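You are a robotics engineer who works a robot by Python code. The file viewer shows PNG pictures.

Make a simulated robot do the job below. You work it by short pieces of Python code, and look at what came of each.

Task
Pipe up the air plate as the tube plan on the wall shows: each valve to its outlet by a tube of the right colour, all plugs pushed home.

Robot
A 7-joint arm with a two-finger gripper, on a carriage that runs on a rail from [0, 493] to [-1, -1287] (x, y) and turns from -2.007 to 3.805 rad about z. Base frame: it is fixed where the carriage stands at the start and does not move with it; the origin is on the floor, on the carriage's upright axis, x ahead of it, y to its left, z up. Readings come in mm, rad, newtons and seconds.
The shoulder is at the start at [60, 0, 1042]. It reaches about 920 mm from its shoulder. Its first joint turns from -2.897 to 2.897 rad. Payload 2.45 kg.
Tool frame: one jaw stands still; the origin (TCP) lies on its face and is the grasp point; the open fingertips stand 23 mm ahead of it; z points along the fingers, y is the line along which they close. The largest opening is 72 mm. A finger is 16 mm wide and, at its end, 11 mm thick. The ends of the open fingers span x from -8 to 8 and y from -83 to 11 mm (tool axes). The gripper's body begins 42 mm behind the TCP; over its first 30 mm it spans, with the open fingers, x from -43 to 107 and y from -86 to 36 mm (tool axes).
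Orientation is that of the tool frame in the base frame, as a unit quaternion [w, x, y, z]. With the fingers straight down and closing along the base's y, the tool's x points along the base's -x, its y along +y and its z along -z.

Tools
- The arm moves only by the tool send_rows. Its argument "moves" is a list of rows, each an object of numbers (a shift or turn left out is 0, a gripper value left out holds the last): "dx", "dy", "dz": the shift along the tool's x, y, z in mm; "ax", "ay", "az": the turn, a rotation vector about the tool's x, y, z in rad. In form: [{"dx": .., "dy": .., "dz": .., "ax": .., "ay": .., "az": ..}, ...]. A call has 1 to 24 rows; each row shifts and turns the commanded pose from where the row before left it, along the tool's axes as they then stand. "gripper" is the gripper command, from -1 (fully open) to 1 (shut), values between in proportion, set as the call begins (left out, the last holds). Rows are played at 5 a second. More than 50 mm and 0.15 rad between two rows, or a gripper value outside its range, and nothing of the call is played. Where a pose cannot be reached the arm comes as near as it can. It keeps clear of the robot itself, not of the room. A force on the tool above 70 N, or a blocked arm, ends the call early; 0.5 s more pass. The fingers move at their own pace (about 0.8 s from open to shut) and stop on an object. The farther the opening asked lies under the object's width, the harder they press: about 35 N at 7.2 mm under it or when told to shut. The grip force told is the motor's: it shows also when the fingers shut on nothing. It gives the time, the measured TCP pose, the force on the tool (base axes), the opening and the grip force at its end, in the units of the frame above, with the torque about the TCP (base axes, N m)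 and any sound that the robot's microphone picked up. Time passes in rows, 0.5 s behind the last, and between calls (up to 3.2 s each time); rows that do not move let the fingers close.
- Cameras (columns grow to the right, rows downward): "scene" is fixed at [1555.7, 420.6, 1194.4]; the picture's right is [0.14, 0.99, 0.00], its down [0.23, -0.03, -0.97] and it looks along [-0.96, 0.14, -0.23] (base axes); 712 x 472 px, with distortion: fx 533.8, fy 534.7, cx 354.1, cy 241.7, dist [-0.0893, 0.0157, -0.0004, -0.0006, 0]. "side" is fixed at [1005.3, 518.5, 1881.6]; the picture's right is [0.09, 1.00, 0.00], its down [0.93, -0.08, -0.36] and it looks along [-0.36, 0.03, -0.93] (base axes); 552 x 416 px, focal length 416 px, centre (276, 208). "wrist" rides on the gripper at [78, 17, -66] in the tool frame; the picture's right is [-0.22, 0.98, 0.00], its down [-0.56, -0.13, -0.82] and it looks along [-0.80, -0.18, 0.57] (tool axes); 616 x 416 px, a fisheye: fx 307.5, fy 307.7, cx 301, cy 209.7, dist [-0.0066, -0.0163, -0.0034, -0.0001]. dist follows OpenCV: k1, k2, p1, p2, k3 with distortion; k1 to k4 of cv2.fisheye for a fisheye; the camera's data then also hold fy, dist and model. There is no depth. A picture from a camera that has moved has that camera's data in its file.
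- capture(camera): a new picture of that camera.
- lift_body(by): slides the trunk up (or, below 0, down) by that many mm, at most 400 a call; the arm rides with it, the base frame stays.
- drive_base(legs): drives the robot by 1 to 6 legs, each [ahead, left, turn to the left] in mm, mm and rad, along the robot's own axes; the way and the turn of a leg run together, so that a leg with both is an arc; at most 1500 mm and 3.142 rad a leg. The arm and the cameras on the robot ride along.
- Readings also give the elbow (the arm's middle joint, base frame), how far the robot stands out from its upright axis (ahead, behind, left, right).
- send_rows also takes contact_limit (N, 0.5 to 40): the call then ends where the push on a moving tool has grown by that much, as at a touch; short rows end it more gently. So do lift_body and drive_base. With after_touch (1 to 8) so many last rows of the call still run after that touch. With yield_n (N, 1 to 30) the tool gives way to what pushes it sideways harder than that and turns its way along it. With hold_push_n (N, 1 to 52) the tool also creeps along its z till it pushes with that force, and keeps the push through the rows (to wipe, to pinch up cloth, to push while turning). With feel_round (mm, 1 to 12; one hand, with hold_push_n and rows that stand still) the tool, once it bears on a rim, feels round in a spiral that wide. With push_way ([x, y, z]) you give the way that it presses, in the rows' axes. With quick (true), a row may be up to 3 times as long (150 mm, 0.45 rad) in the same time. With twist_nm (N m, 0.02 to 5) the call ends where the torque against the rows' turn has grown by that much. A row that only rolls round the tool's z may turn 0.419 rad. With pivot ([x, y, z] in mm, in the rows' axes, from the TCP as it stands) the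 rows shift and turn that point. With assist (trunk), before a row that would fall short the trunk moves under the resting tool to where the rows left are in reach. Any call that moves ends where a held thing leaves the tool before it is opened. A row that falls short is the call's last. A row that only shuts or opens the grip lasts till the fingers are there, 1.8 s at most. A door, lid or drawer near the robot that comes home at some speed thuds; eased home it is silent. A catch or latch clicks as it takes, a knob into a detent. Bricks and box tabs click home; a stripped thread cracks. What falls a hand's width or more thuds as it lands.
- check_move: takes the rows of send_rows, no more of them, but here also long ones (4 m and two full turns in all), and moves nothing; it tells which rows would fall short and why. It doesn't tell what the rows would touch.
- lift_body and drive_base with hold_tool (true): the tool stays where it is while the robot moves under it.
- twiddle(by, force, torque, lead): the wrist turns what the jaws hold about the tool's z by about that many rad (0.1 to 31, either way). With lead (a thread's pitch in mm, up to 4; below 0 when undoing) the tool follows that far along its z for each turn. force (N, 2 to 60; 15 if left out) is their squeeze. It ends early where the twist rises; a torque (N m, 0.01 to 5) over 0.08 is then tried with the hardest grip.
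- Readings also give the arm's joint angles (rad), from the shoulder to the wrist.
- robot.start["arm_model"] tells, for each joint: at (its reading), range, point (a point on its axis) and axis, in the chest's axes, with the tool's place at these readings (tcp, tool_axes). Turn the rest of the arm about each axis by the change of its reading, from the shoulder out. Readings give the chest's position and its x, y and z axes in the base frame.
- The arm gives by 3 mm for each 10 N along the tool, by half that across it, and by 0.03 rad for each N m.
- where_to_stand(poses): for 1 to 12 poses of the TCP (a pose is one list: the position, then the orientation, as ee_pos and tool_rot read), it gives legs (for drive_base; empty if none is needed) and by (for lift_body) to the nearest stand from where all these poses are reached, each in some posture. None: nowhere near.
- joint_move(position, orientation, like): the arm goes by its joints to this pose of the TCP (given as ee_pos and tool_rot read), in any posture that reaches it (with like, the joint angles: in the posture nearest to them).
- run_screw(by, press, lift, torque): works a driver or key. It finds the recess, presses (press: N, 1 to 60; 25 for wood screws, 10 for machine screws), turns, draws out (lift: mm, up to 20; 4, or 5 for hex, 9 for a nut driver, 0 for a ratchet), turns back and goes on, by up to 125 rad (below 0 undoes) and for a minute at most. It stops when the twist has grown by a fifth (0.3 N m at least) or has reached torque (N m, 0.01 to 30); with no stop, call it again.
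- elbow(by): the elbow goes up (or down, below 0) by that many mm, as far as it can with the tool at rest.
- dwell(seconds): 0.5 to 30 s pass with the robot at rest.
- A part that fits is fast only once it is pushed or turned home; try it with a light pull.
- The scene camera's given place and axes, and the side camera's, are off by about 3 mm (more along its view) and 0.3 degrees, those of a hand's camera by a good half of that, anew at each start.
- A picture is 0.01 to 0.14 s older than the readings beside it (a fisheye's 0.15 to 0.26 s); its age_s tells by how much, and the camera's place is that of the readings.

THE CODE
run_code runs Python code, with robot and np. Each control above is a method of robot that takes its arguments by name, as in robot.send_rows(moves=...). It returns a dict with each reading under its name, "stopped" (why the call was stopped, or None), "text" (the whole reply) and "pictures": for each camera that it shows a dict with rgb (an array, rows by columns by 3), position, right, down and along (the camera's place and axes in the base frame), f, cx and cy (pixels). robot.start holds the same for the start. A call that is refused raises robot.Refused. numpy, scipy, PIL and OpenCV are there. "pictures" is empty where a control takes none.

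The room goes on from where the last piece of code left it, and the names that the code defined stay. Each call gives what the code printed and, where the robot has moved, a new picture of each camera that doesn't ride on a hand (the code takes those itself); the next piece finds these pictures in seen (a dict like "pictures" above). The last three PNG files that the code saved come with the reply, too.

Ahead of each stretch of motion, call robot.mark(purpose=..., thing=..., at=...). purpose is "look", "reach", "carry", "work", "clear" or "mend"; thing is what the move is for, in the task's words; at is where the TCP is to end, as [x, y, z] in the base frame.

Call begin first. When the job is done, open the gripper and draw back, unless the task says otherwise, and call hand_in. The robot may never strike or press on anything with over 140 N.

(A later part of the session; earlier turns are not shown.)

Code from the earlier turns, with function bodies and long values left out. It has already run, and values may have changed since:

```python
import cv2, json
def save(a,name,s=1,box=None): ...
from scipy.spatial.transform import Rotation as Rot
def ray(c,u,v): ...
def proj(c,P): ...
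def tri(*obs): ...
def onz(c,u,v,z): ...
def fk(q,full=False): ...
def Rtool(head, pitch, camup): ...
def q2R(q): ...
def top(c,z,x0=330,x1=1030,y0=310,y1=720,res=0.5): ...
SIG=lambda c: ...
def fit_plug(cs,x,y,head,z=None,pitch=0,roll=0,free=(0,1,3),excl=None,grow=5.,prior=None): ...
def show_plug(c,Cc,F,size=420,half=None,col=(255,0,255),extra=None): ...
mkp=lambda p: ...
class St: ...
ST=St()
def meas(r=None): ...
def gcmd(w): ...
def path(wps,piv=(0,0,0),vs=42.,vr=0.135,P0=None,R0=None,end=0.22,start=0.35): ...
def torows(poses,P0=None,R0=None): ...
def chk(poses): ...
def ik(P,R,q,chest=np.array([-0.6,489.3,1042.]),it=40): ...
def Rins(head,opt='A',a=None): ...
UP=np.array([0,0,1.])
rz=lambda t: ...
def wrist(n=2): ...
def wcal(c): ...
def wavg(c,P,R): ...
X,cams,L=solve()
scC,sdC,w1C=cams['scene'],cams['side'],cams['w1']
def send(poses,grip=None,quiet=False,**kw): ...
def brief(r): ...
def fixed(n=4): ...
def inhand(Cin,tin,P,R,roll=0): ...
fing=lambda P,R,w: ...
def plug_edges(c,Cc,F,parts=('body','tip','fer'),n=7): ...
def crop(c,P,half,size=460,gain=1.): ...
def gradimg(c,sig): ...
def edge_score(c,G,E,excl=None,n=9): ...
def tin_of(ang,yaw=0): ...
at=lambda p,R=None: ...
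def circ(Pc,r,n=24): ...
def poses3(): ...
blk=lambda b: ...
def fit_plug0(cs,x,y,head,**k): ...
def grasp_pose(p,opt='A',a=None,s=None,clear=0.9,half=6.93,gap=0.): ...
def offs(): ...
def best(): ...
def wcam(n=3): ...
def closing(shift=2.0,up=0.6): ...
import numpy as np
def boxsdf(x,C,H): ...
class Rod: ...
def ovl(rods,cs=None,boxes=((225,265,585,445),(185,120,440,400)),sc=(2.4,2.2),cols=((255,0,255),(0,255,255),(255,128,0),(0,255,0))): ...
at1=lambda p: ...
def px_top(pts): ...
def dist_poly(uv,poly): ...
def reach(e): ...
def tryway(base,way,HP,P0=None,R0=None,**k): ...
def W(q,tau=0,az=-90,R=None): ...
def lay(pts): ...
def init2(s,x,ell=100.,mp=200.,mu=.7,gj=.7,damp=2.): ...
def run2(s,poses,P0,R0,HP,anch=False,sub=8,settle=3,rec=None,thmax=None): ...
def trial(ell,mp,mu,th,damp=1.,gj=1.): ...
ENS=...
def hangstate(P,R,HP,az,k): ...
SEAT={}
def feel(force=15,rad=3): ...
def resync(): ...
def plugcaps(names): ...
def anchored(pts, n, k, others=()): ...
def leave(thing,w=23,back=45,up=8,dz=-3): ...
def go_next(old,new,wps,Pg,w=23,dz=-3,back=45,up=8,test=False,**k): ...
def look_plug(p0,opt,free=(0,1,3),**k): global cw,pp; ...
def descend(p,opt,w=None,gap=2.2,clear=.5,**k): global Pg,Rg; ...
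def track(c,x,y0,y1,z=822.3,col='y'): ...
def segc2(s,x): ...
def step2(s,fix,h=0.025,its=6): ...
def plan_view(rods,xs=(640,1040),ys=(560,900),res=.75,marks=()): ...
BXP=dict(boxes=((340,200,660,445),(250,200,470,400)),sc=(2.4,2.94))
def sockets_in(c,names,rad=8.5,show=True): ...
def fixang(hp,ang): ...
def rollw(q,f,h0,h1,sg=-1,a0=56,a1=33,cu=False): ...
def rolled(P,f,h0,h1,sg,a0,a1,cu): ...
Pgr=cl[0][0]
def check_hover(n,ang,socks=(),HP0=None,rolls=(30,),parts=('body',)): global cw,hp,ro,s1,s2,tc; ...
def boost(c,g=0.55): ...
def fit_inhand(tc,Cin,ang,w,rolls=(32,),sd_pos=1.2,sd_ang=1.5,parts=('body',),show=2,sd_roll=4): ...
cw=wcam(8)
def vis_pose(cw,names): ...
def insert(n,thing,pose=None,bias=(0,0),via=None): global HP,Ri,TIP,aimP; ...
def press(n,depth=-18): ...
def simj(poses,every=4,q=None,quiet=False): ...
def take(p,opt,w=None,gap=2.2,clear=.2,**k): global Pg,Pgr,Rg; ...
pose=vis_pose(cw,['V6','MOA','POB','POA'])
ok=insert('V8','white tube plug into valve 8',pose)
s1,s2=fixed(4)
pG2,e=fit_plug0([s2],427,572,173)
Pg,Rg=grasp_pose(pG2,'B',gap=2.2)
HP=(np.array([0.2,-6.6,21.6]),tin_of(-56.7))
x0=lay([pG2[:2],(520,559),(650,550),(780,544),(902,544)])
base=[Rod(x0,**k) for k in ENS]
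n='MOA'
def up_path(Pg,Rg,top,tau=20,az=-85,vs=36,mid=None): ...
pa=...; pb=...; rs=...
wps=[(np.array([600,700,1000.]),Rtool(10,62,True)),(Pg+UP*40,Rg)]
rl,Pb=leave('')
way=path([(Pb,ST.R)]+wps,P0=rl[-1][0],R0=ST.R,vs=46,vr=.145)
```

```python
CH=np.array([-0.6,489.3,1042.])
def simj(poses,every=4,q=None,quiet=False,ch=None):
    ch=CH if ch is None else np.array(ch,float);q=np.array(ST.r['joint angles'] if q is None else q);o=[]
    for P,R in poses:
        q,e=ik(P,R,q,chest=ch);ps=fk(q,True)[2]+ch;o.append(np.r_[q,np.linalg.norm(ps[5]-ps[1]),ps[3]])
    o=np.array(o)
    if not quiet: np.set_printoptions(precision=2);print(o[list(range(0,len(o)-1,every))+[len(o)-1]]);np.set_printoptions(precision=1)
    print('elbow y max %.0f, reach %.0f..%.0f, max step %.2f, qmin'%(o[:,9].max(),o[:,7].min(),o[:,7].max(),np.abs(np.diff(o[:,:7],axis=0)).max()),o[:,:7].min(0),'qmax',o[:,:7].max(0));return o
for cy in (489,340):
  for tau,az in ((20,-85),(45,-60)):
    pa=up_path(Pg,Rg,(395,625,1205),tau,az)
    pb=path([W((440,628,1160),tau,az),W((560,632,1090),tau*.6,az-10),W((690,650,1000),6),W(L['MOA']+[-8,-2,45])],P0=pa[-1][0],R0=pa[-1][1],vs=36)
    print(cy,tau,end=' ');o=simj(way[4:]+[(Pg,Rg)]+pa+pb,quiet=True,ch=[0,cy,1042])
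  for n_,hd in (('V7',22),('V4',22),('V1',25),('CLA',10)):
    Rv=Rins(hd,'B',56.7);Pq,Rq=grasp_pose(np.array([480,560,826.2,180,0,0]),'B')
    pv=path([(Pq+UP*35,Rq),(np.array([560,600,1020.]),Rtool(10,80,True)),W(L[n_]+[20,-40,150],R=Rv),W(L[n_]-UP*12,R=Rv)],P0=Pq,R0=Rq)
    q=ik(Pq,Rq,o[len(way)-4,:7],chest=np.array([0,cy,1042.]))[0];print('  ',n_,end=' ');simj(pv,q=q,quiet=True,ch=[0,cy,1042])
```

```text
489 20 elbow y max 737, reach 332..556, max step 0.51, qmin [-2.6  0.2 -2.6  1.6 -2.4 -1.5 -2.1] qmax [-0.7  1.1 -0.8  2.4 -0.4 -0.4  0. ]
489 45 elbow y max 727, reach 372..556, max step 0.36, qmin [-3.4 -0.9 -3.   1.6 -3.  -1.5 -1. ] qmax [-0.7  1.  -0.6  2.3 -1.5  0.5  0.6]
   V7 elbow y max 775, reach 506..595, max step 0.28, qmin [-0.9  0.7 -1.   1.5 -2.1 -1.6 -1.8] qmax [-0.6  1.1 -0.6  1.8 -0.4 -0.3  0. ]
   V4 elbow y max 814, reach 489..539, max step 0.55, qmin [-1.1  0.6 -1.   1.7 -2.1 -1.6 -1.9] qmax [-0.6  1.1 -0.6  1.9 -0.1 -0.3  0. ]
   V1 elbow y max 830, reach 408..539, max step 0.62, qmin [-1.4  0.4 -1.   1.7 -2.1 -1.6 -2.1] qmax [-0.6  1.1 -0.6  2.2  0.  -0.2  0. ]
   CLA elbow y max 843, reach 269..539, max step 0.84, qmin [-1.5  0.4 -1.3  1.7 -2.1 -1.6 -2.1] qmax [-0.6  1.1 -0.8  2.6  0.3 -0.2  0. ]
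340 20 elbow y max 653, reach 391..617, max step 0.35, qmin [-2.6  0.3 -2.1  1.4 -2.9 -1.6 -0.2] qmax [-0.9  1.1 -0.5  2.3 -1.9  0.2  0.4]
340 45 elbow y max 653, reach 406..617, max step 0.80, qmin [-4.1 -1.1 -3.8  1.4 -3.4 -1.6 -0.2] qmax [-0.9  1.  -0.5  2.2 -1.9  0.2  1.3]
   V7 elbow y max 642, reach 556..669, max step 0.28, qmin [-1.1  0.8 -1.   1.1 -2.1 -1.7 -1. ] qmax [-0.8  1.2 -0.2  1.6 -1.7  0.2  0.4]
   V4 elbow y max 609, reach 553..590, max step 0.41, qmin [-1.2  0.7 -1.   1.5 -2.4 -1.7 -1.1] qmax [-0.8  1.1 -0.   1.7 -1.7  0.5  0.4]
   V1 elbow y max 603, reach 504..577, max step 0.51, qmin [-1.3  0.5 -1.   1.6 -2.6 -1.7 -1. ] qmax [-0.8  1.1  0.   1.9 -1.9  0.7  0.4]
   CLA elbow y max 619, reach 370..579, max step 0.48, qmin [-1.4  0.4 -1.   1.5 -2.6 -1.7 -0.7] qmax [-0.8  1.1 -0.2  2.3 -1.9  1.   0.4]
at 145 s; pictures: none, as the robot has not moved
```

```python
rl,Pb=leave('',dz=-2.4);Rn=ST.R
way=path([(Pb,Rn),(np.array([660,785,975.]),Rtool(18,42,True))],P0=rl[-1][0],R0=Rn,vs=40)
print(chk(rl+way));simj(way,quiet=True)
robot.mark(purpose='clear',thing='white tube plug in valve 8',at=[660.,785.,975.])
r=send(rl+way,grip=gcmd(22))
robot.mark(purpose='reach',thing='green tube for valve 5 to MOTOR A',at=[float(v) for v in Pg])
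r=robot.drive_base(legs=[[0,-188.0,0]]);ST.r=r;resync();brief(r);print(r['robot x, y, heading'],r['chest position'],r['joint angles'],offs())
CH=np.array(r['chest position'])-[.8,.5,.7];SH=CH+[60,0,0]
way=path([(np.array([540,585,975.]),Rtool(5,75,True)),(Pg+UP*40,Rg)],vs=46,vr=.145)
c=chk(way);print(len(way),c)
if 'every' in c: r=send(way);print(r['joint angles'],r['elbow']);Pg,Rg=look_plug(pG2,'B',free=(0,1,3,5))
```

```text
every row is in reach
elbow y max 786, reach 539..605, max step 0.16, qmin [-1.   0.9 -0.9  1.4 -1.  -0.6 -1.6] qmax [-0.9  1.2 -0.9  1.7 -0.6 -0.5 -1.4]
t 147.2 P [660.2 783.8 975. ] err [ 0.2 -1.2  0. ] [-0. -5. -0.] F [-0.5, -0.7, 0.2] T [0.01, 0.0, -0.02] w 22.4 0.1 | 
t 148.9 P [661.2 594.2 974.3] err [ 1.1 -1.   0.1] [0. 0. 0.] F [0.2, -0.5, 0.9] T [0.02, -0.02, 0.0] w 22.4 0.0 | 
[-1.3, 300.5, -0.003] [0.6, 301.7, 1043.4] [-1.054, 0.93, -0.89, 1.724, -0.969, -0.482, -1.382] [[ 1.1 -1.   0.1]
 [-1.7  1.4 -0. ]
 [ 0.5 -0.3 -0.1]]
13 every row is in reach
t 152.0 P [440.5 559.8 887. ] err [ 0.6 -0.5  2.4] [-0.  0.  0.] F [1.1, 0.1, 1.1] T [0.02, -0.04, -0.02] w 22.4 0.1 | 
[-0.929, 0.974, -0.698, 1.712, -1.836, -1.651, 0.445] [291.5, 564.8, 1250.4]
plug [429.4 570.7 826.2 173.    0.    0.1] 1.03 off [-0.3  0.2  1.6]
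at 152 s; pictures: scene, side, a.png
```

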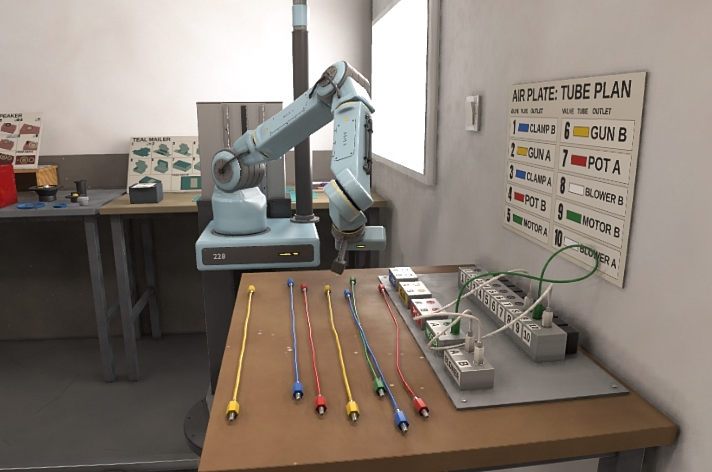

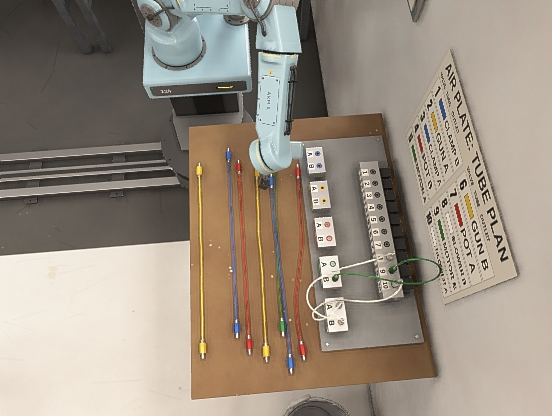

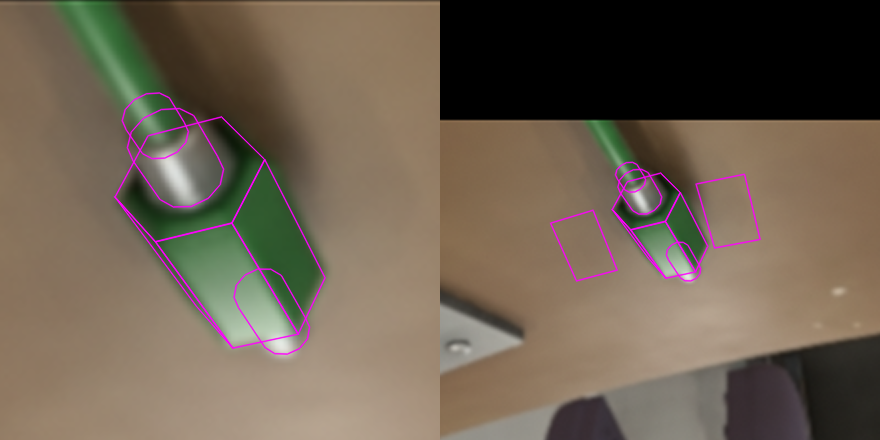

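```python
ok=take(pp,'B')
n='MOA';Ri=Rins(6,'B',56.7)
if ok:
    pa=up_path(Pgr,Rg,(388,629,1190),22,-85,vs=33,mid=(385,600,1010));c=chk(pa);print(len(pa),c);simj(pa,quiet=True)
    robot.mark(purpose='carry',thing='green tube, first plug to MOTOR A',at=[float(v) for v in at(L[n]+UP*7)])
    if 'every' in c: r=send(pa);print(r['joint angles'],r['elbow'])
    s1,s2=fixed(2);save(ovl([],boxes=((270,60,470,440),(200,60,400,390)),sc=(2.2,2.53)),'a.png')
```

```text
t 153.4 P [439.3 558.4 843.8] err [-1.1 -1.7  1.1] [-0.  0. -1.] F [0.4, -0.6, 0.5] T [-0.02, 0.02, -0.01] w 22.4 0.1 | 
t 154.2 P [439.4 561.3 843.7] err [-1.2 -0.8  0.8] [-0.  0. -1.] F [0.5, 0.1, -0.3] T [0.02, -0.03, -0.03] w 13.4 35.1 | mean force: [-0.19, 0.41, 0.3]
17 every row is in reach
elbow y max 574, reach 404..543, max step 0.17, qmin [-2.5  0.4 -1.9  1.7 -2.2 -1.6  0.2] qmax [-0.9  1.  -0.7  2.2 -1.8 -0.2  0.4]
t 159.0 P [ 372.2  606.9 1222.9] err [ 0.5 -0.8  2.4] [-5.  2.  1.] F [0.2, 0.0, -0.4] T [0.0, 0.01, -0.04] w 13.4 34.5 | 
[-1.822, 1.415, -2.384, 2.208, -0.929, -1.676, 0.12] [-10.0, 691.9, 1134.8]
at 160 s; pictures: scene, side, a.png
```

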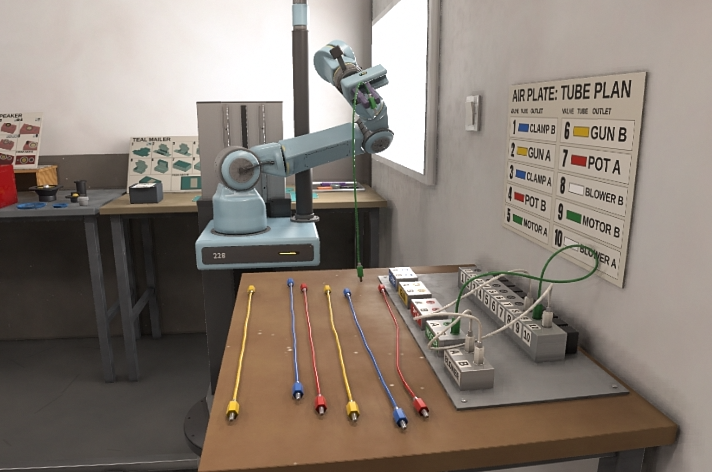

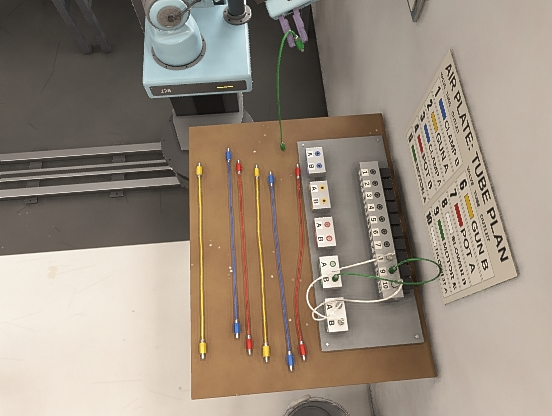

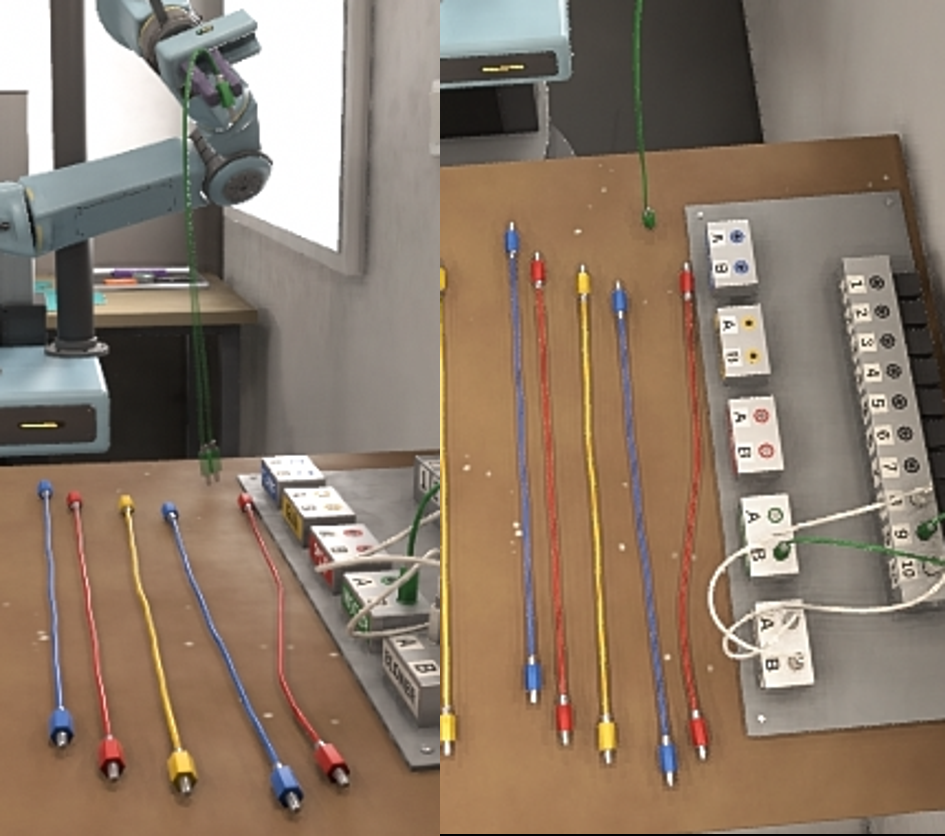

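```python
robot.mark(purpose='mend',thing='elbow clear of the wall',at=[float(v) for v in ST.P])
r=robot.elbow(by=290);ST.r=r;brief(r);print(r['joint angles'],r['elbow'])
s1,s2=fixed(2);save(ovl([],boxes=((300,220,420,320),(240,110,340,210)),sc=(5,5)),'a.png')
```

```text
t 160.9 P [ 372.2  606.9 1222.6] err [ 0.5 -0.8  2.1] [-4.  3.  2.] F [-0.1, -0.3, -0.9] T [-0.04, -0.01, 0.0] w 13.4 34.6 | out of reach, approached as far as the arm can: row 1
[-1.822, 1.415, -2.382, 2.208, -0.929, -1.676, 0.12] [-10.0, 691.9, 1134.8]
at 161 s; pictures: scene, side, a.png
```

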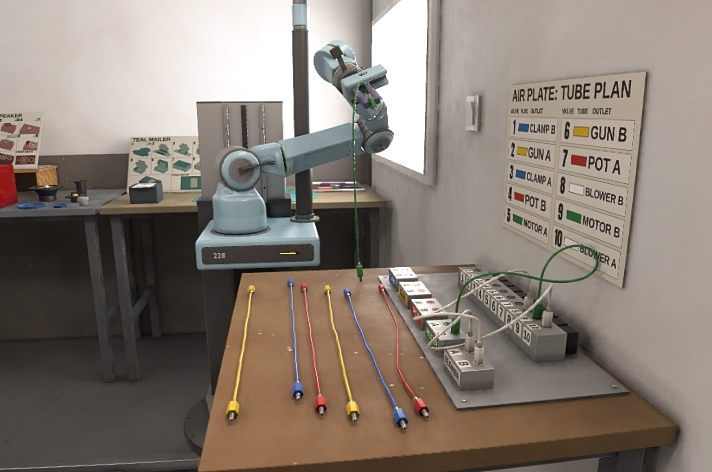

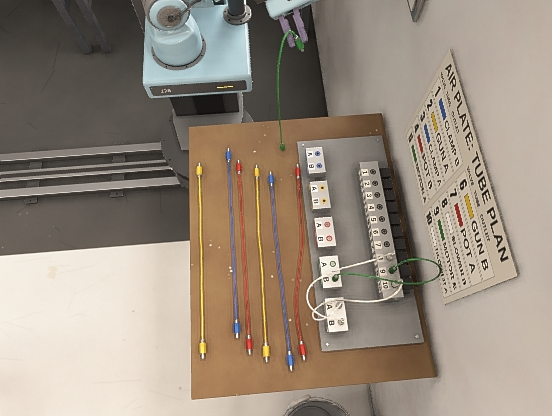

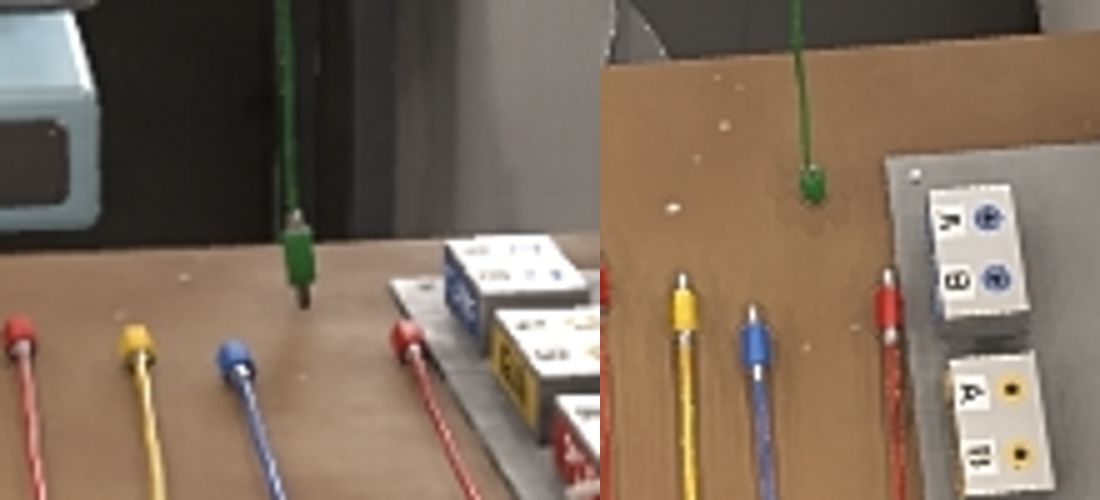

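```python
s1,s2=fixed(2)
print('hanging',tri((s1,300+300/5,220+256/5),(s2,240+(812-600)/5,110+186/5)))
pb=path([W((392,612,1168),22,-85),W((450,615,1130),20,-85),W((570,628,1075),15,-85),W((690,650,1000),6),W(L[n]+[-8,-2,45])],vs=36)
o=simj(pb+[W(L[n]-UP*13)],2);print(chk(pb))
# elbow circle at a few points along the way
def swivel(P,R,q):
    out=[];q=q.copy()
    for k in range(60):
        p,r_,ps,ax=fk(q,True);J=np.vstack([np.cross(ax,p-ps).T/300,ax.T]);nv=np.linalg.svd(J)[2][-1]
        dz=(fk(q+nv*1e-3,True)[2][3]-ps[3])[2];nv*=np.sign(dz)
        if abs(dz)<.01: break
        q,_=ik(P,R,q+nv*.06,chest=CH);out.append(np.r_[q,fk(q,True)[2][3]+CH])
    return np.array(out)
np.set_printoptions(precision=2)
for i in (6,10,len(pb)-1):
    s_=swivel(*pb[i],o[i,:7]);print(i,pb[i][0]);print(s_[::max(1,len(s_)//3)])
np.set_printoptions(precision=1)
```

```text
hanging (array([417.7, 589.2, 845.1]), [0.06, 0.06])
[[  -1.81    1.42   -2.38    2.24   -0.91   -1.68    0.09  394.25  -10.22  693.09 1130.7 ]
 [  -1.74    1.46   -2.27    2.27   -0.8    -1.65    0.    384.6    21.17  701.13 1111.88]
 [  -1.62    1.5    -2.15    2.18   -0.69   -1.6    -0.04  410.95   72.73  705.52 1093.49]
 [  -1.5     1.54   -2.06    2.05   -0.62   -1.54   -0.06  450.02  123.47  702.79 1072.61]
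 [  -1.38    1.61   -2.02    1.89   -0.58   -1.46   -0.05  493.89  169.86  693.76 1044.64]
 [  -1.27    1.68   -2.01    1.7    -0.59   -1.36   -0.03  541.7   212.1   678.29 1013.88]
 [  -1.18    1.76   -2.01    1.51   -0.62   -1.25    0.02  586.41  245.25  659.37  983.15]
 [  -1.11    1.83   -2.03    1.33   -0.67   -1.13    0.09  623.86  268.57  640.49  955.99]
 [  -1.08    1.85   -2.04    1.25   -0.7    -1.08    0.13  638.27  276.81  632.55  946.07]
 [  -1.05    1.94   -2.03    1.19   -0.69   -0.98    0.15  649.22  280.    619.32  914.11]]
elbow y max 706, reach 379..649, max step 0.10, qmin [-1.8  1.4 -2.4  1.2 -0.9 -1.7 -0.1] qmax [-1.1  1.9 -2.   2.3 -0.6 -1.   0.2]
every row is in reach
6 [ 531.55  607.03 1118.17]
[[  -1.51    1.52   -2.04    2.05   -0.64   -1.51   -0.08  119.06  702.75 1081.02]
 [  -1.65    1.     -1.62    2.05   -0.96   -0.78   -0.66   70.69  643.49 1263.93]
 [  -1.55    0.59   -1.19    2.05   -0.69   -0.28   -1.46   99.16  538.09 1372.18]]
10 [ 648.46  630.48 1054.26]
[[  -1.28    1.66   -1.98    1.7    -0.61   -1.33   -0.06  208.92  680.08 1021.8 ]
 [  -1.35    1.17   -1.43    1.7    -0.99   -0.69   -0.63  179.87  659.77 1195.12]
 [  -1.17    0.82   -0.91    1.7    -0.81   -0.2    -1.42  208.88  578.88 1301.32]]
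16 [740.58 672.89 936.1 ]
[[  -1.09    1.84   -2.      1.25   -0.73   -1.05    0.1   274.94  635.44  952.05]
 [  -1.14    1.53   -1.49    1.25   -1.12   -0.64   -0.25  263.84  653.98 1054.48]
 [  -1.04    1.25   -0.97    1.25   -1.57   -0.21   -0.47  285.86  623.03 1150.12]]
at 161 s; pictures: scene, side
```

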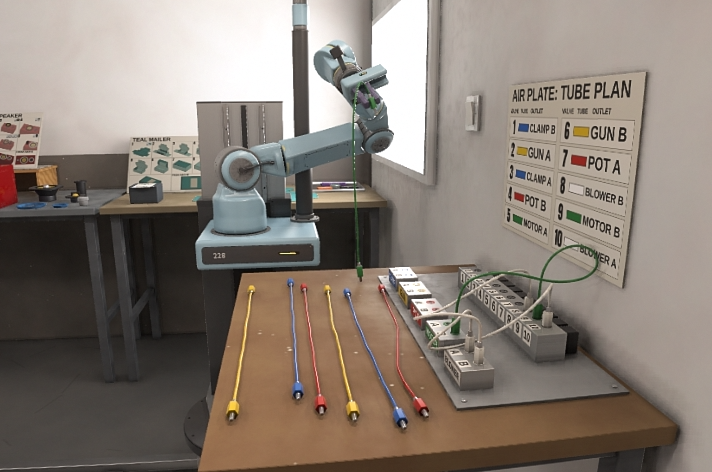

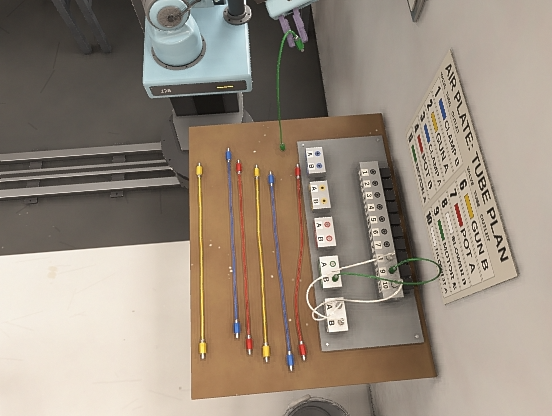

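```python
pb=path([W((390,612,1192),22,-85),W((415,611,1158),21,-85),W((540,622,1090),16,-85),W((650,642,1030),9)],vs=34)
print(len(pb),chk(pb))
robot.mark(purpose='carry',thing='green tube, first plug to MOTOR A',at=[float(v) for v in at(L[n]+UP*7)])
r=send(pb);print(r['joint angles'],r['elbow'])
robot.mark(purpose='mend',thing='elbow clear of the bench and wall',at=[float(v) for v in ST.P])
r=robot.elbow(by=310);ST.r=r;brief(r);print(r['joint angles'],r['elbow'])
```

```text
12 every row is in reach
t 164.3 P [ 632.9  628.4 1065.4] err [0.3 0.3 1.5] [ 3. -1. -0.] F [-0.2, 0.1, -0.7] T [-0.05, -0.02, -0.01] w 13.4 34.9 | 
[-1.314, 1.663, -2.004, 1.763, -0.585, -1.381, -0.045] [200.3, 684.0, 1023.6]
t 167.4 P [ 633.3  626.8 1065.3] err [ 0.7 -1.3  1.4] [ 4. -1. -2.] F [-0.5, -0.3, -1.2] T [0.02, -0.01, 0.02] w 13.4 34.7 | 
[-1.182, 0.752, -0.86, 1.759, -0.517, -0.18, -1.758] [200.2, 563.0, 1321.9]
at 167 s; pictures: scene, side
```

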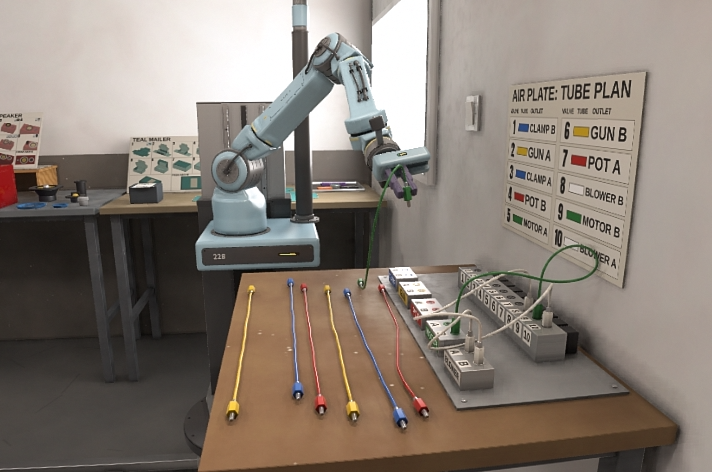

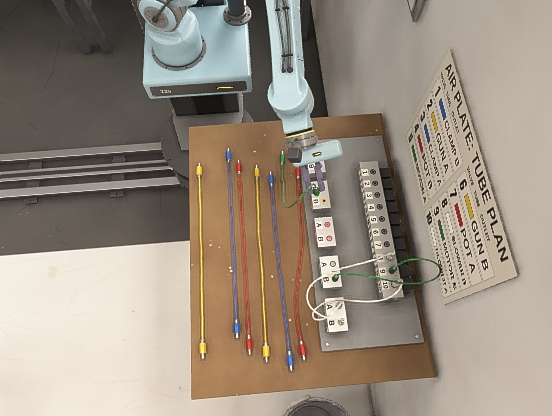

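```python
robot.mark(purpose='carry',thing='green tube, first plug to MOTOR A',at=[float(v) for v in at(L[n]+UP*7)])
pb=path([W((725,668,965),3),W(L[n]+[-8,-2,42])],vs=34);simj(pb,quiet=True)
r=send(pb);print(r['joint angles'],r['elbow']);check_hover(n,-56.7);save(top(s2,826),'b.png')
```

```text
elbow y max 591, reach 537..638, max step 0.10, qmin [-1.1  0.8 -0.8  1.3 -0.6 -0.2 -1.8] qmax [-0.9  1.1 -0.7  1.7 -0.5  0.  -1.8]
t 169.4 P [740.3 672.4 933.7] err [-0.3 -0.5  0.6] [0. 1. 0.] F [0.8, 0.9, 0.0] T [0.01, 0.02, -0.01] w 13.4 35.1 | 
[-0.93, 1.138, -0.672, 1.253, -0.635, 0.037, -1.765] [308.6, 593.2, 1185.4]
[[-521.     1.7   -6.5   20.6  -57.7   31.5   -0.1   -1.8]
 [-520.9    1.7   -6.5   20.6  -57.7   31.7   -0.    -1.8]]
off [-0.3  0.6  0.4] tip-socket [-8.7 -1.6 44.1] axis [-1.  -0.1]
at 169 s; pictures: scene, side, a.png, b.png
```

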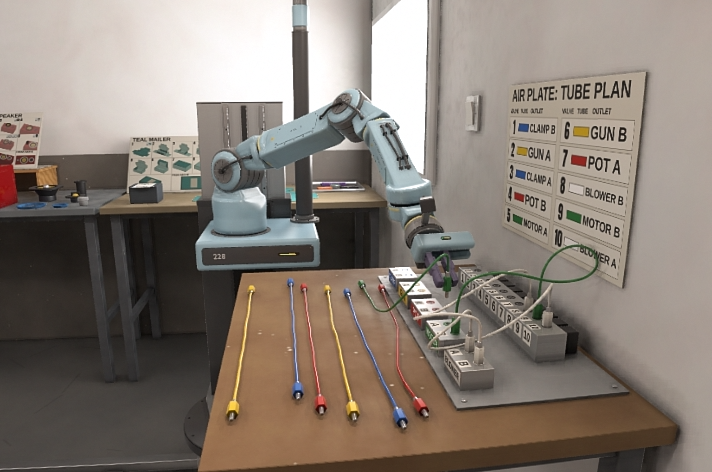

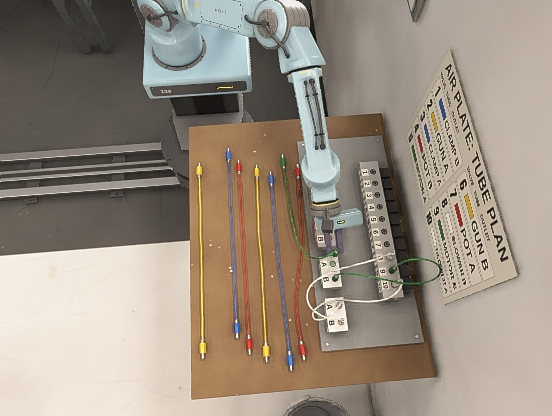

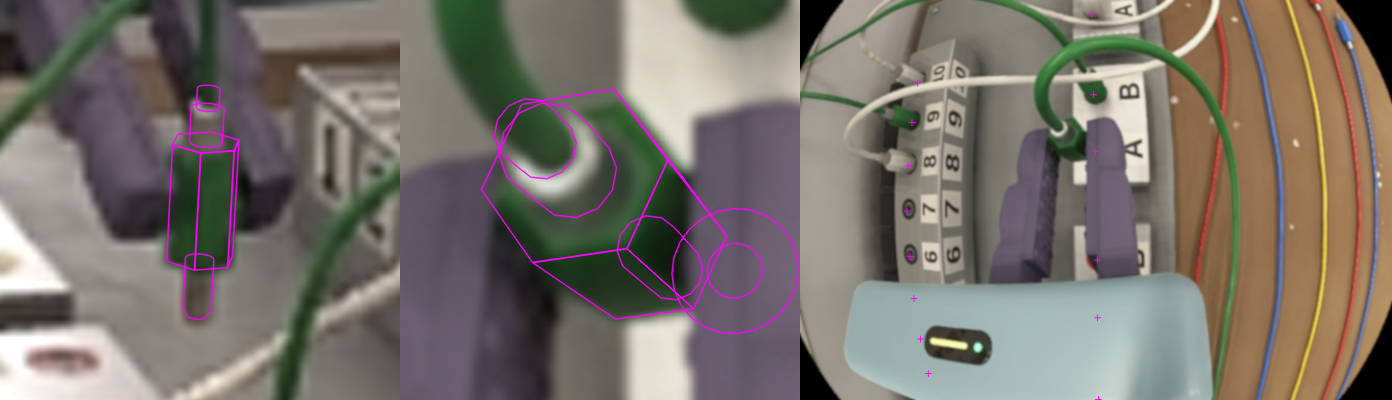

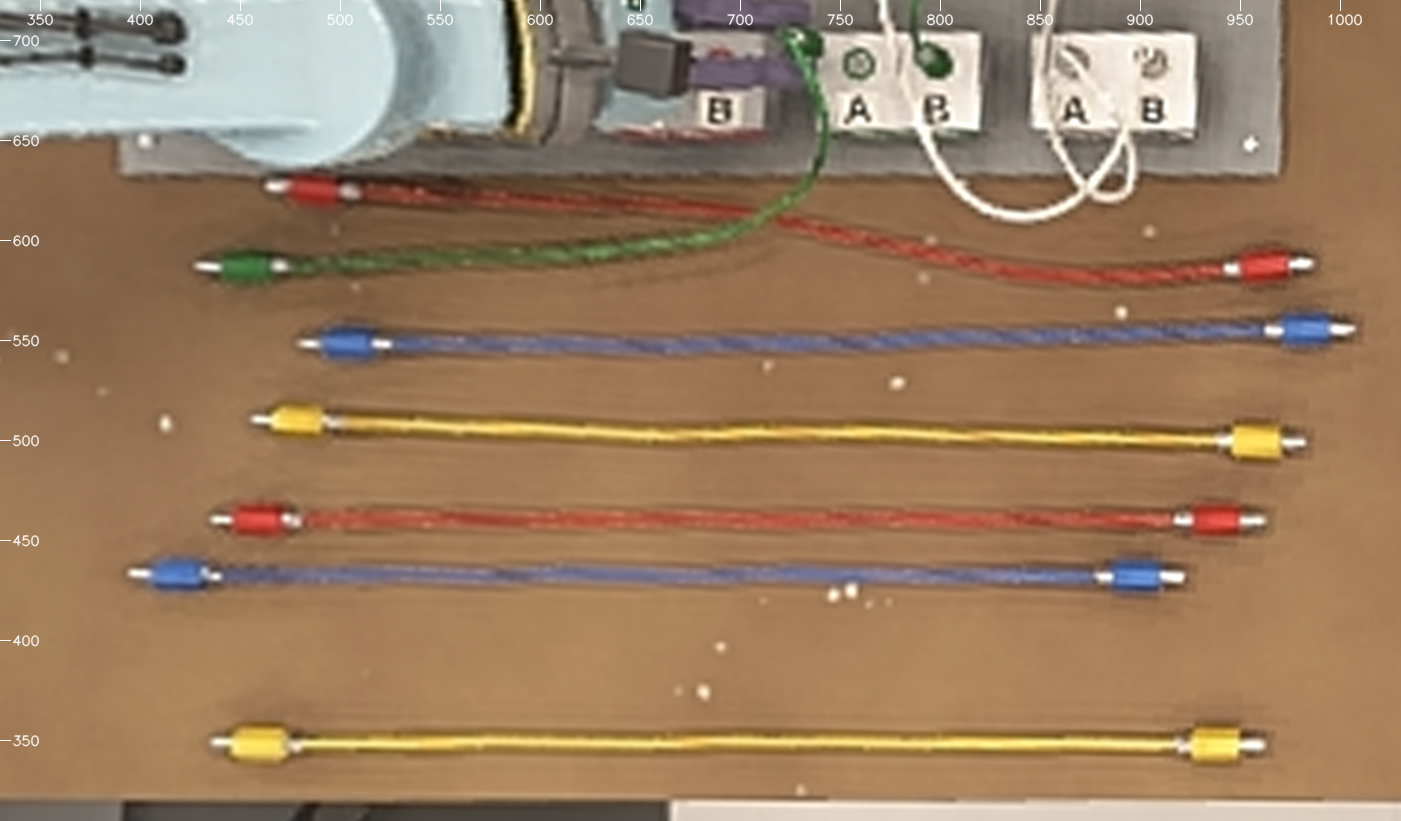

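```python
pose=vis_pose(cw,['V6','V7'])
ok=insert('MOA','green tube plug into MOTOR A',pose,via=[np.array([-2.,0,18])]);print(ST.r['joint angles'],ST.r['elbow'])
s1,s2=fixed(4);save(top(s2,826),'b.png')
```

```text
V6 0.22 [ 1.5 -1.2] | V7 0.28 [ 1.2 -1.5] | 
visual shift [-1.   0.4  0.6] [1.1 0.7 1.4]
t 172.1 P [748.7 675.2 885.1] err [-0.9  1.2  1.6] [1. 6. 0.] F [-2.9, -0.3, 1.0] T [-0.02, 0.03, 0.02] w 13.4 35.1 | 
t 173.3 P [748.5 674.3 878.2] err [-1.1  0.3  8.1] [ 4. -1.  2.] F [-2.9, 0.6, 13.5] T [0.03, -0.09, -0.03] w 13.4 35.2 | heard: snap
OFF PATH
t 174.2 P [748.6 674.2 878.2] err [-1.   0.2 -1.7] [ 7. -1.  6.] F [-4.3, 1.2, 11.6] T [0.08, -0.05, 0.02] w 13.4 35.5 | mean force: [-4.01, 1.16, 11.55]
seated at -9.9, under pull -9.9
[-0.956, 1.295, -0.784, 1.197, -0.55, -0.049, -1.656] [312.6, 610.3, 1127.4]
at 174 s; pictures: scene, side, b.png
```

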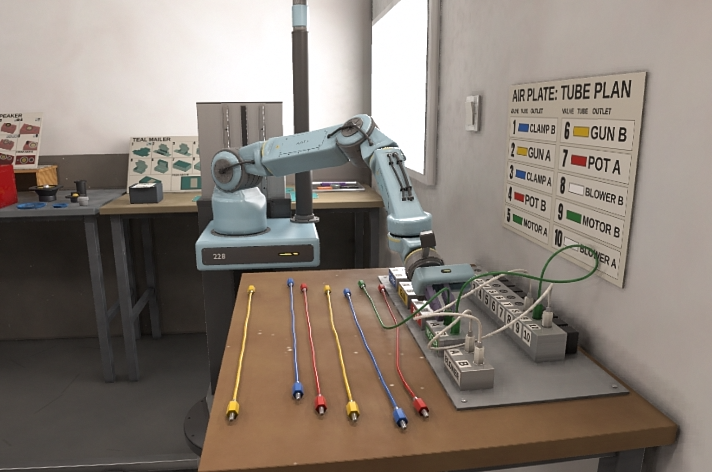

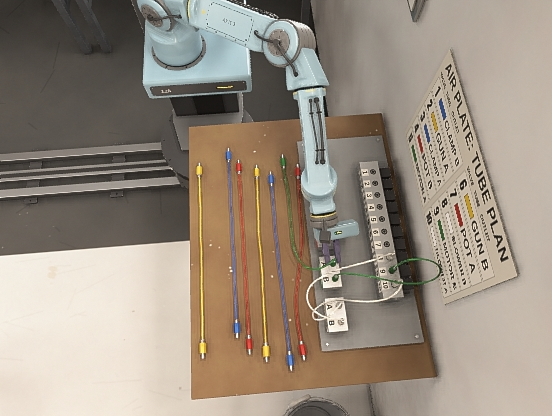

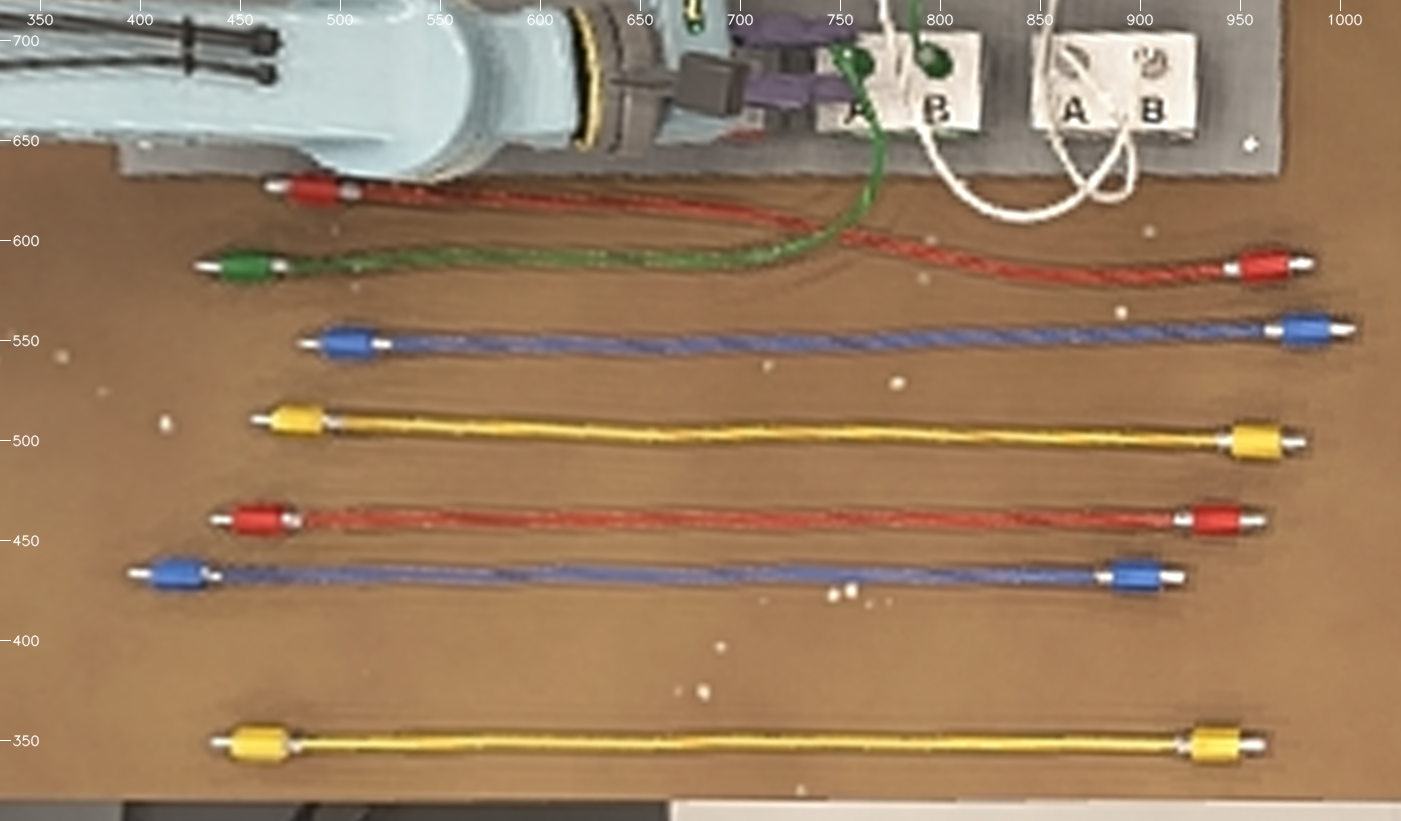

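```python
Pm,Rm=meas(ST.log[-2]);Ptrue0=aimP-UP*18
ST.P=Ptrue0+Ri@Rm.T@(ST.P-Pm);ST.R=Ri@Rm.T@Ri;print(ST.P-aimP)
def send(poses,grip=None,quiet=False,**kw):
    for i in range(0,len(poses),24):
        ch=poses[i:i+24];a=dict(moves=torows(ch),**kw);Pprev=ST.P
        if grip is not None and i==0: a['gripper']=grip
        r=robot.send_rows(**a);ST.r=r;ST.P,ST.R=ch[-1];ST.log.append({k:v for k,v in r.items() if k!='pictures'})
        P,R=meas(r)
        if r['stopped'] and "on the row's line" in r['stopped']:
            pl=[Pprev]+[p for p,_ in ch];bst=None
            for j in range(len(ch)):
                d=pl[j+1]-pl[j];t=np.clip((P-pl[j])@d/max(d@d,1e-9),0,1);q=pl[j]+t*d
                if bst is None or np.linalg.norm(q-P)<bst[0]: bst=(np.linalg.norm(q-P),q,ch[j][1])
            ST.P,ST.R=bst[1],bst[2]
        if not quiet or r['stopped']: brief(r)
        if np.linalg.norm(P-ST.P)>15: print('OFF PATH',r['text']);raise RuntimeError('off path')
        if r['stopped']: return r
    return r
r=send([(aimP+[-1,0,h],Ri) for h in (-11,-8.3,-8.3,-8.3)]);SEAT['MOA']=r['wrist_force']
pR2,e=fit_plug0([s1,s2],488,625,177);print(pR2,e)
```

```text
[  1.1  -0.3 -16.3]
t 175.1 P [748.8 674.3 878.4] err [ 0.2  0.3 -1.4] [1. 6. 3.] F [1.3, 1.3, -3.8] T [0.0, 0.04, 0.04] w 13.4 34.5 | mean force: [0.78, 1.91, -3.26]
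[489.5 625.6 826.2 176.7   0.    0. ] 3.969162986845955
at 175 s; pictures: scene, side
```

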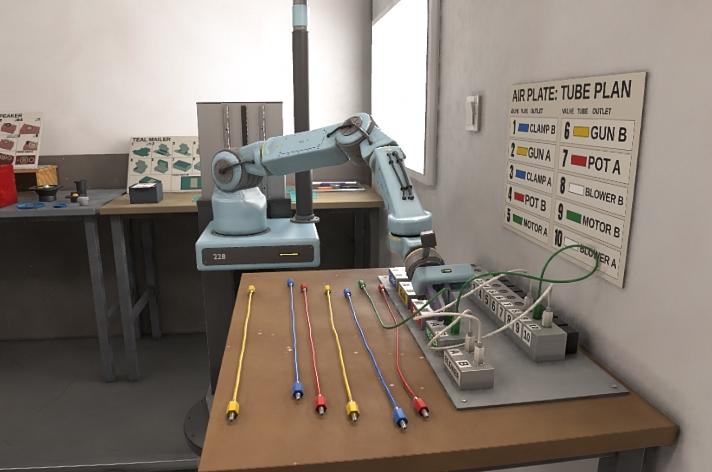

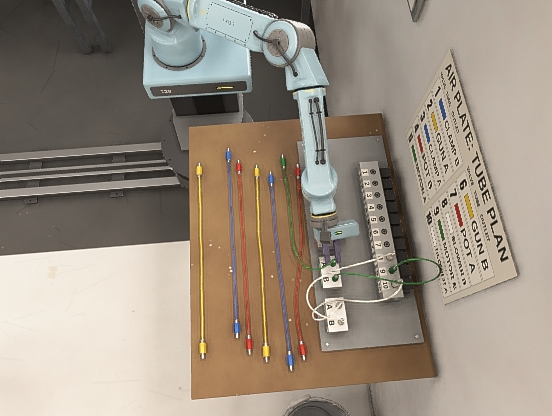

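```python
def simj(poses,every=4,q=None,quiet=True,ch=None):
    ch=CH if ch is None else np.array(ch,float);q=np.array(ST.r['joint angles'] if q is None else q);o=[]
    for P,R in poses:
        q,e=ik(P,R,q,chest=ch);ps=fk(q,True)[2]+ch
        seg=np.vstack([np.linspace(ps[1],ps[3],8),np.linspace(ps[3],ps[5],6)]);mast=np.hypot(seg[:,0]+38,seg[:,1]-ch[1]-192)[2:].min()
        o.append(np.r_[q,np.linalg.norm(ps[5]-ps[1]),ps[3],mast])
    o=np.array(o)
    if not quiet: np.set_printoptions(precision=2);print(o[list(range(0,len(o)-1,every))+[len(o)-1]]);np.set_printoptions(precision=1)
    print('elbow ymax %.0f zmin %.0f, mast %.0f, reach %.0f..%.0f, step %.2f, qmin'%(o[:,9].max(),o[:,10].min(),o[:,11].min(),o[:,7].min(),o[:,7].max(),np.abs(np.diff(o[:,:7],axis=0)).max()),o[:,:7].min(0),'qmax',o[:,:7].max(0));return o
Pg,Rg=grasp_pose(pR2,'B',gap=2.2);n='POB';Rcur=Ri;Ri=Rins(6,'B',56.7);HP=(np.array([0.2,-6.6,21.6]),tin_of(-56.7));TIP=HP[0]+24*HP[1]
wps=[(np.array([610,640,975.]),Rtool(3,66,True)),(Pg+UP*40,Rg)]
rl,Pb=leave('');way=path([(Pb,ST.R)]+wps,P0=rl[-1][0],R0=ST.R,vs=46,vr=.145)
o0=simj(way+[(Pg,Rg)])
Pg2=Pg+Rg[:,1]*12
x0=lay([pR2[:2]+[0,-10],(600,618),(700,613),(800,589),(880,581),(961,587)]);base=[Rod(x0,**k) for k in ENS]
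for tau,az,top_ in ((22,-85,(325,662,1185)),(45,-50,(310,662,1205)),(60,-40,(305,660,1215)),(70,-30,(305,655,1220))):
    pa=up_path(Pg2,Rg,top_,tau,az,vs=33,mid=(370,625,1020));print(tau,az,end=' ');rs=tryway(base,pa,HP,P0=Pg2,R0=Rg,settle=4);print(np.array([r_.x[-1] for r_ in rs]).ravel())
    pb=path([W(np.array(top_)+[35,0,-40],tau*.9,az-5),W((500,662,1080),tau*.45,-70),W((640,672,975),6,-80),W(L[n]+[-8,-2,42])],P0=pa[-1][0],R0=pa[-1][1],vs=34)
    rs=tryway(rs,pb,HP,P0=pa[-1][0],R0=pa[-1][1]);o=simj(pa+pb,q=o0[-1,:7])
```

```text
elbow ymax 627 zmin 1140, mast 187, reach 581..635, step 0.32, qmin [-1.1  0.8 -0.9  1.3 -0.8 -0.1 -2.9] qmax [-0.3  1.3  0.4  1.5 -0.4  1.6 -1.6]
22 -85 17 rows; 332 595 z836 h132 p87 r428/402 | 381 603 z836 h20 p81 r314/346 | 406 608 z836 h10 p77 r347/378
[331.4 595.9 824.1 382.2 603.7 824.3 409.1 608.2 824.2]
17 rows; 356 596 z824 h180 p0 r545/503 | 395 602 z824 h173 p-0 r570/529 | 420 604 z823 h160 p0 r571/533
elbow ymax 515 zmin 1205, mast 153, reach 391..619, step 0.25, qmin [-1.  -0.1 -0.   1.4 -2.2  0.5 -2.9] qmax [-0.3  1.1  0.4  2.2 -0.2  1.5 -0.8]
45 -50 17 rows; 367 598 z836 h141 p87 r484/452 | 407 603 z836 h10 p82 r343/374 | 426 605 z836 h5 p78 r365/395
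[366.8 598.5 823.9 409.  602.9 824.3 428.3 605.6 824.2]
17 rows; 384 597 z824 h177 p0 r565/524 | 421 600 z824 h169 p0 r587/546 | 440 602 z823 h164 p0 r595/556
elbow ymax 641 zmin 1186, mast 105, reach 409..619, step 0.69, qmin [-0.3 -1.2  0.4  1.4 -0.9 -0.2 -2.9] qmax [ 2.   1.1  2.2  2.2  0.   1.5 -1.3]
60 -40 17 rows; 419 599 z835 h9 p79 r350/381 | 446 604 z835 h4 p73 r378/409 | 460 606 z835 h2 p72 r393/423
[421.  599.6 823.4 449.1 603.9 824.  463.7 606.  824. ]
17 rows; 435 599 z824 h176 p0 r608/566 | 461 601 z824 h169 p0 r622/582 | 475 603 z823 h166 p0 r631/591
elbow ymax 508 zmin 1205, mast 170, reach 420..619, step 0.98, qmin [-0.6 -0.2  0.   1.4 -2.2  0.2 -2.9] qmax [ 0.   1.1  0.8  2.2  0.4  1.5 -0.5]
70 -30 17 rows; 463 604 z834 h-2 p64 r401/430 | 479 607 z835 h0 p64 r409/440 | 493 609 z835 h-0 p67 r420/451
[468.4 603.4 823.4 484.5 607.4 823.9 497.3 608.9 823.9]
18 rows; 482 603 z824 h178 p0 r653/612 | 496 605 z824 h169 p0 r655/614 | 507 602 z823 h147 p0 r624/589
elbow ymax 641 zmin 1185, mast 133, reach 428..619, step 0.97, qmin [-1.6 -0.  -1.1  1.4 -0.9 -0.4 -2.9] qmax [ 0.   1.2  0.7  2.1  0.4  1.5 -1.3]
at 175 s; pictures: none, as the robot has not moved
```

```python
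r=go_next('green tube plug in MOTOR A','red tube for valve 4 to POT B',wps,Pg,w=22,dz=-2)
if r: Pg,Rg=look_plug(pR2,'B',free=(0,1,3,5),grow=3)
def track(c,x,y0,y1,z=822.3,col='y'):
    ys=np.arange(y0,y1,.1);uv=proj(c,np.c_[np.full(len(ys),x),ys,np.full(len(ys),z)]).astype(np.float32)
    v=cv2.remap(c['rgb'],uv[:,:1],uv[:,1:],cv2.INTER_LINEAR)[:,0].astype(float)
    s={'y':v[:,0]+v[:,1]-2*v[:,2],'r':v[:,0]-v[:,1],'g':v[:,1]-v[:,0],'b':v[:,2]-v[:,0]}[col]
    k=s>(s.max()+np.median(s))/2;return round(ys[k].mean(),1),round(np.ptp(ys[k]),1)
print([track(cw,x,575,605,824,'g') for x in (485,495,505)],[track(cw,x,625,645,824,'b') for x in (485,495)])
```

```text
15 every row is in reach
t 179.4 P [501.1 615.7 885.2] err [-0.3 -0.1  0.6] [-2.  1.  1.] F [-0.2, -0.7, 0.3] T [0.01, -0.01, 0.03] w 22.6 0.1 | 
[-0.255, 1.061, 0.504, 1.325, -0.541, 1.56, -2.882] [414.0, 409.3, 1213.9]
plug [493.  623.8 826.2 176.4   0.    1.7] 1.41 off [-0.8  0.6  0.9]
[(np.float64(586.7), np.float64(3.7)), (np.float64(587.1), np.float64(3.6)), (np.float64(587.8), np.float64(3.6))] [(np.float64(643.5), np.float64(2.9)), (np.float64(642.5), np.float64(5.2))]
at 179 s; pictures: scene, side, a.png
```

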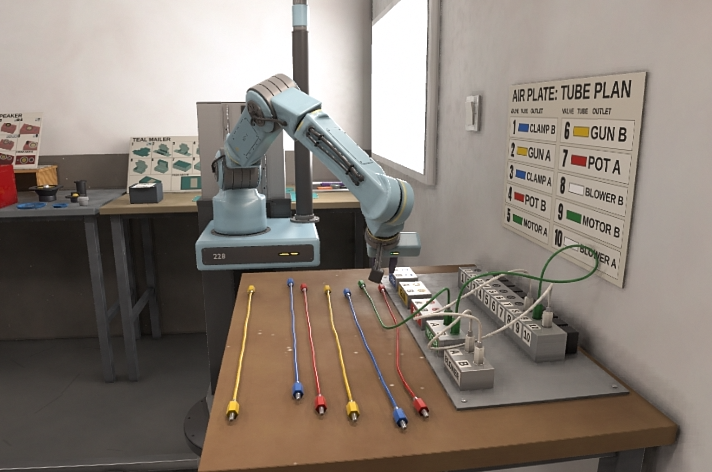

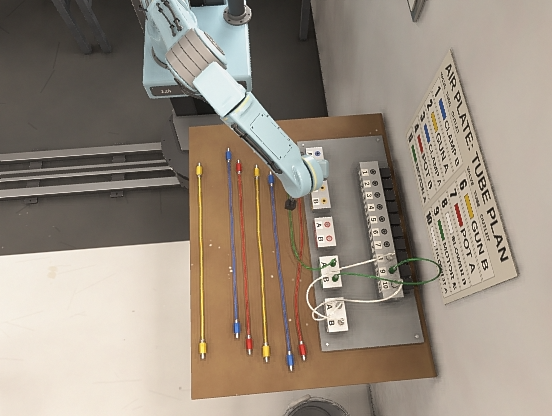

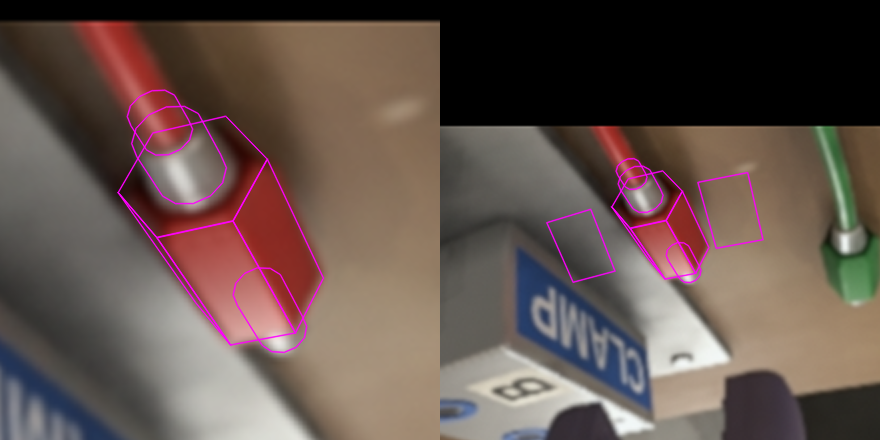

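```python
def sweep_in(p,opt,shift,w=18.5,h=5.3,dz=0.):
    global Pg,Rg
    off=best()[0]-ST.P;Pg,Rg=grasp_pose(p,opt,gap=2.2,clear=0);Pq=Pg-off+UP*dz;lat=Rg[:,1]*np.sign(shift);s=abs(shift)
    send(path([(Pq+UP*9,Rg)],vs=22),grip=gcmd(w),quiet=True)
    r=send([(Pq+UP*(h+.2)+lat*1,Rg),(Pq+UP*h+lat*s*.55,Rg),(Pq+UP*(h-.4)+lat*(s-.4),Rg)]+[(Pq+lat*s+UP*k,Rg) for k in (2,0.3,-1,-2.2)],contact_limit=3)
    cw=wcam(2);P,R=best();print('corner z',min((P+R@[s_*8,0,23])[2] for s_ in(1,-1)),'shifted',(ST.P-Pq)@lat)
    a=56 if opt=='B' else 42
    save(show_plug(cw,*inhand(np.array([0,-(w-7 if shift>0 else 7),21.5]),tin_of(-a if opt=='B' else a),P,R,np.radians(30)),480,90),'a.png')
pp[:2]=[490.5,624.1]
sweep_in(pp,'B',11.7,dz=0.8)
```

```text
t 182.5 P [502.5 600.8 845.7] err [ 0.9 -1.3  4.1] [-2. -0.  2.] F [-0.7, 0.4, 3.0] T [0.1, 0.04, -0.01] w 18.9 1.7 | 
corner z 820.243263073774 shifted 11.700000000000035
at 183 s; pictures: scene, side, a.png
```

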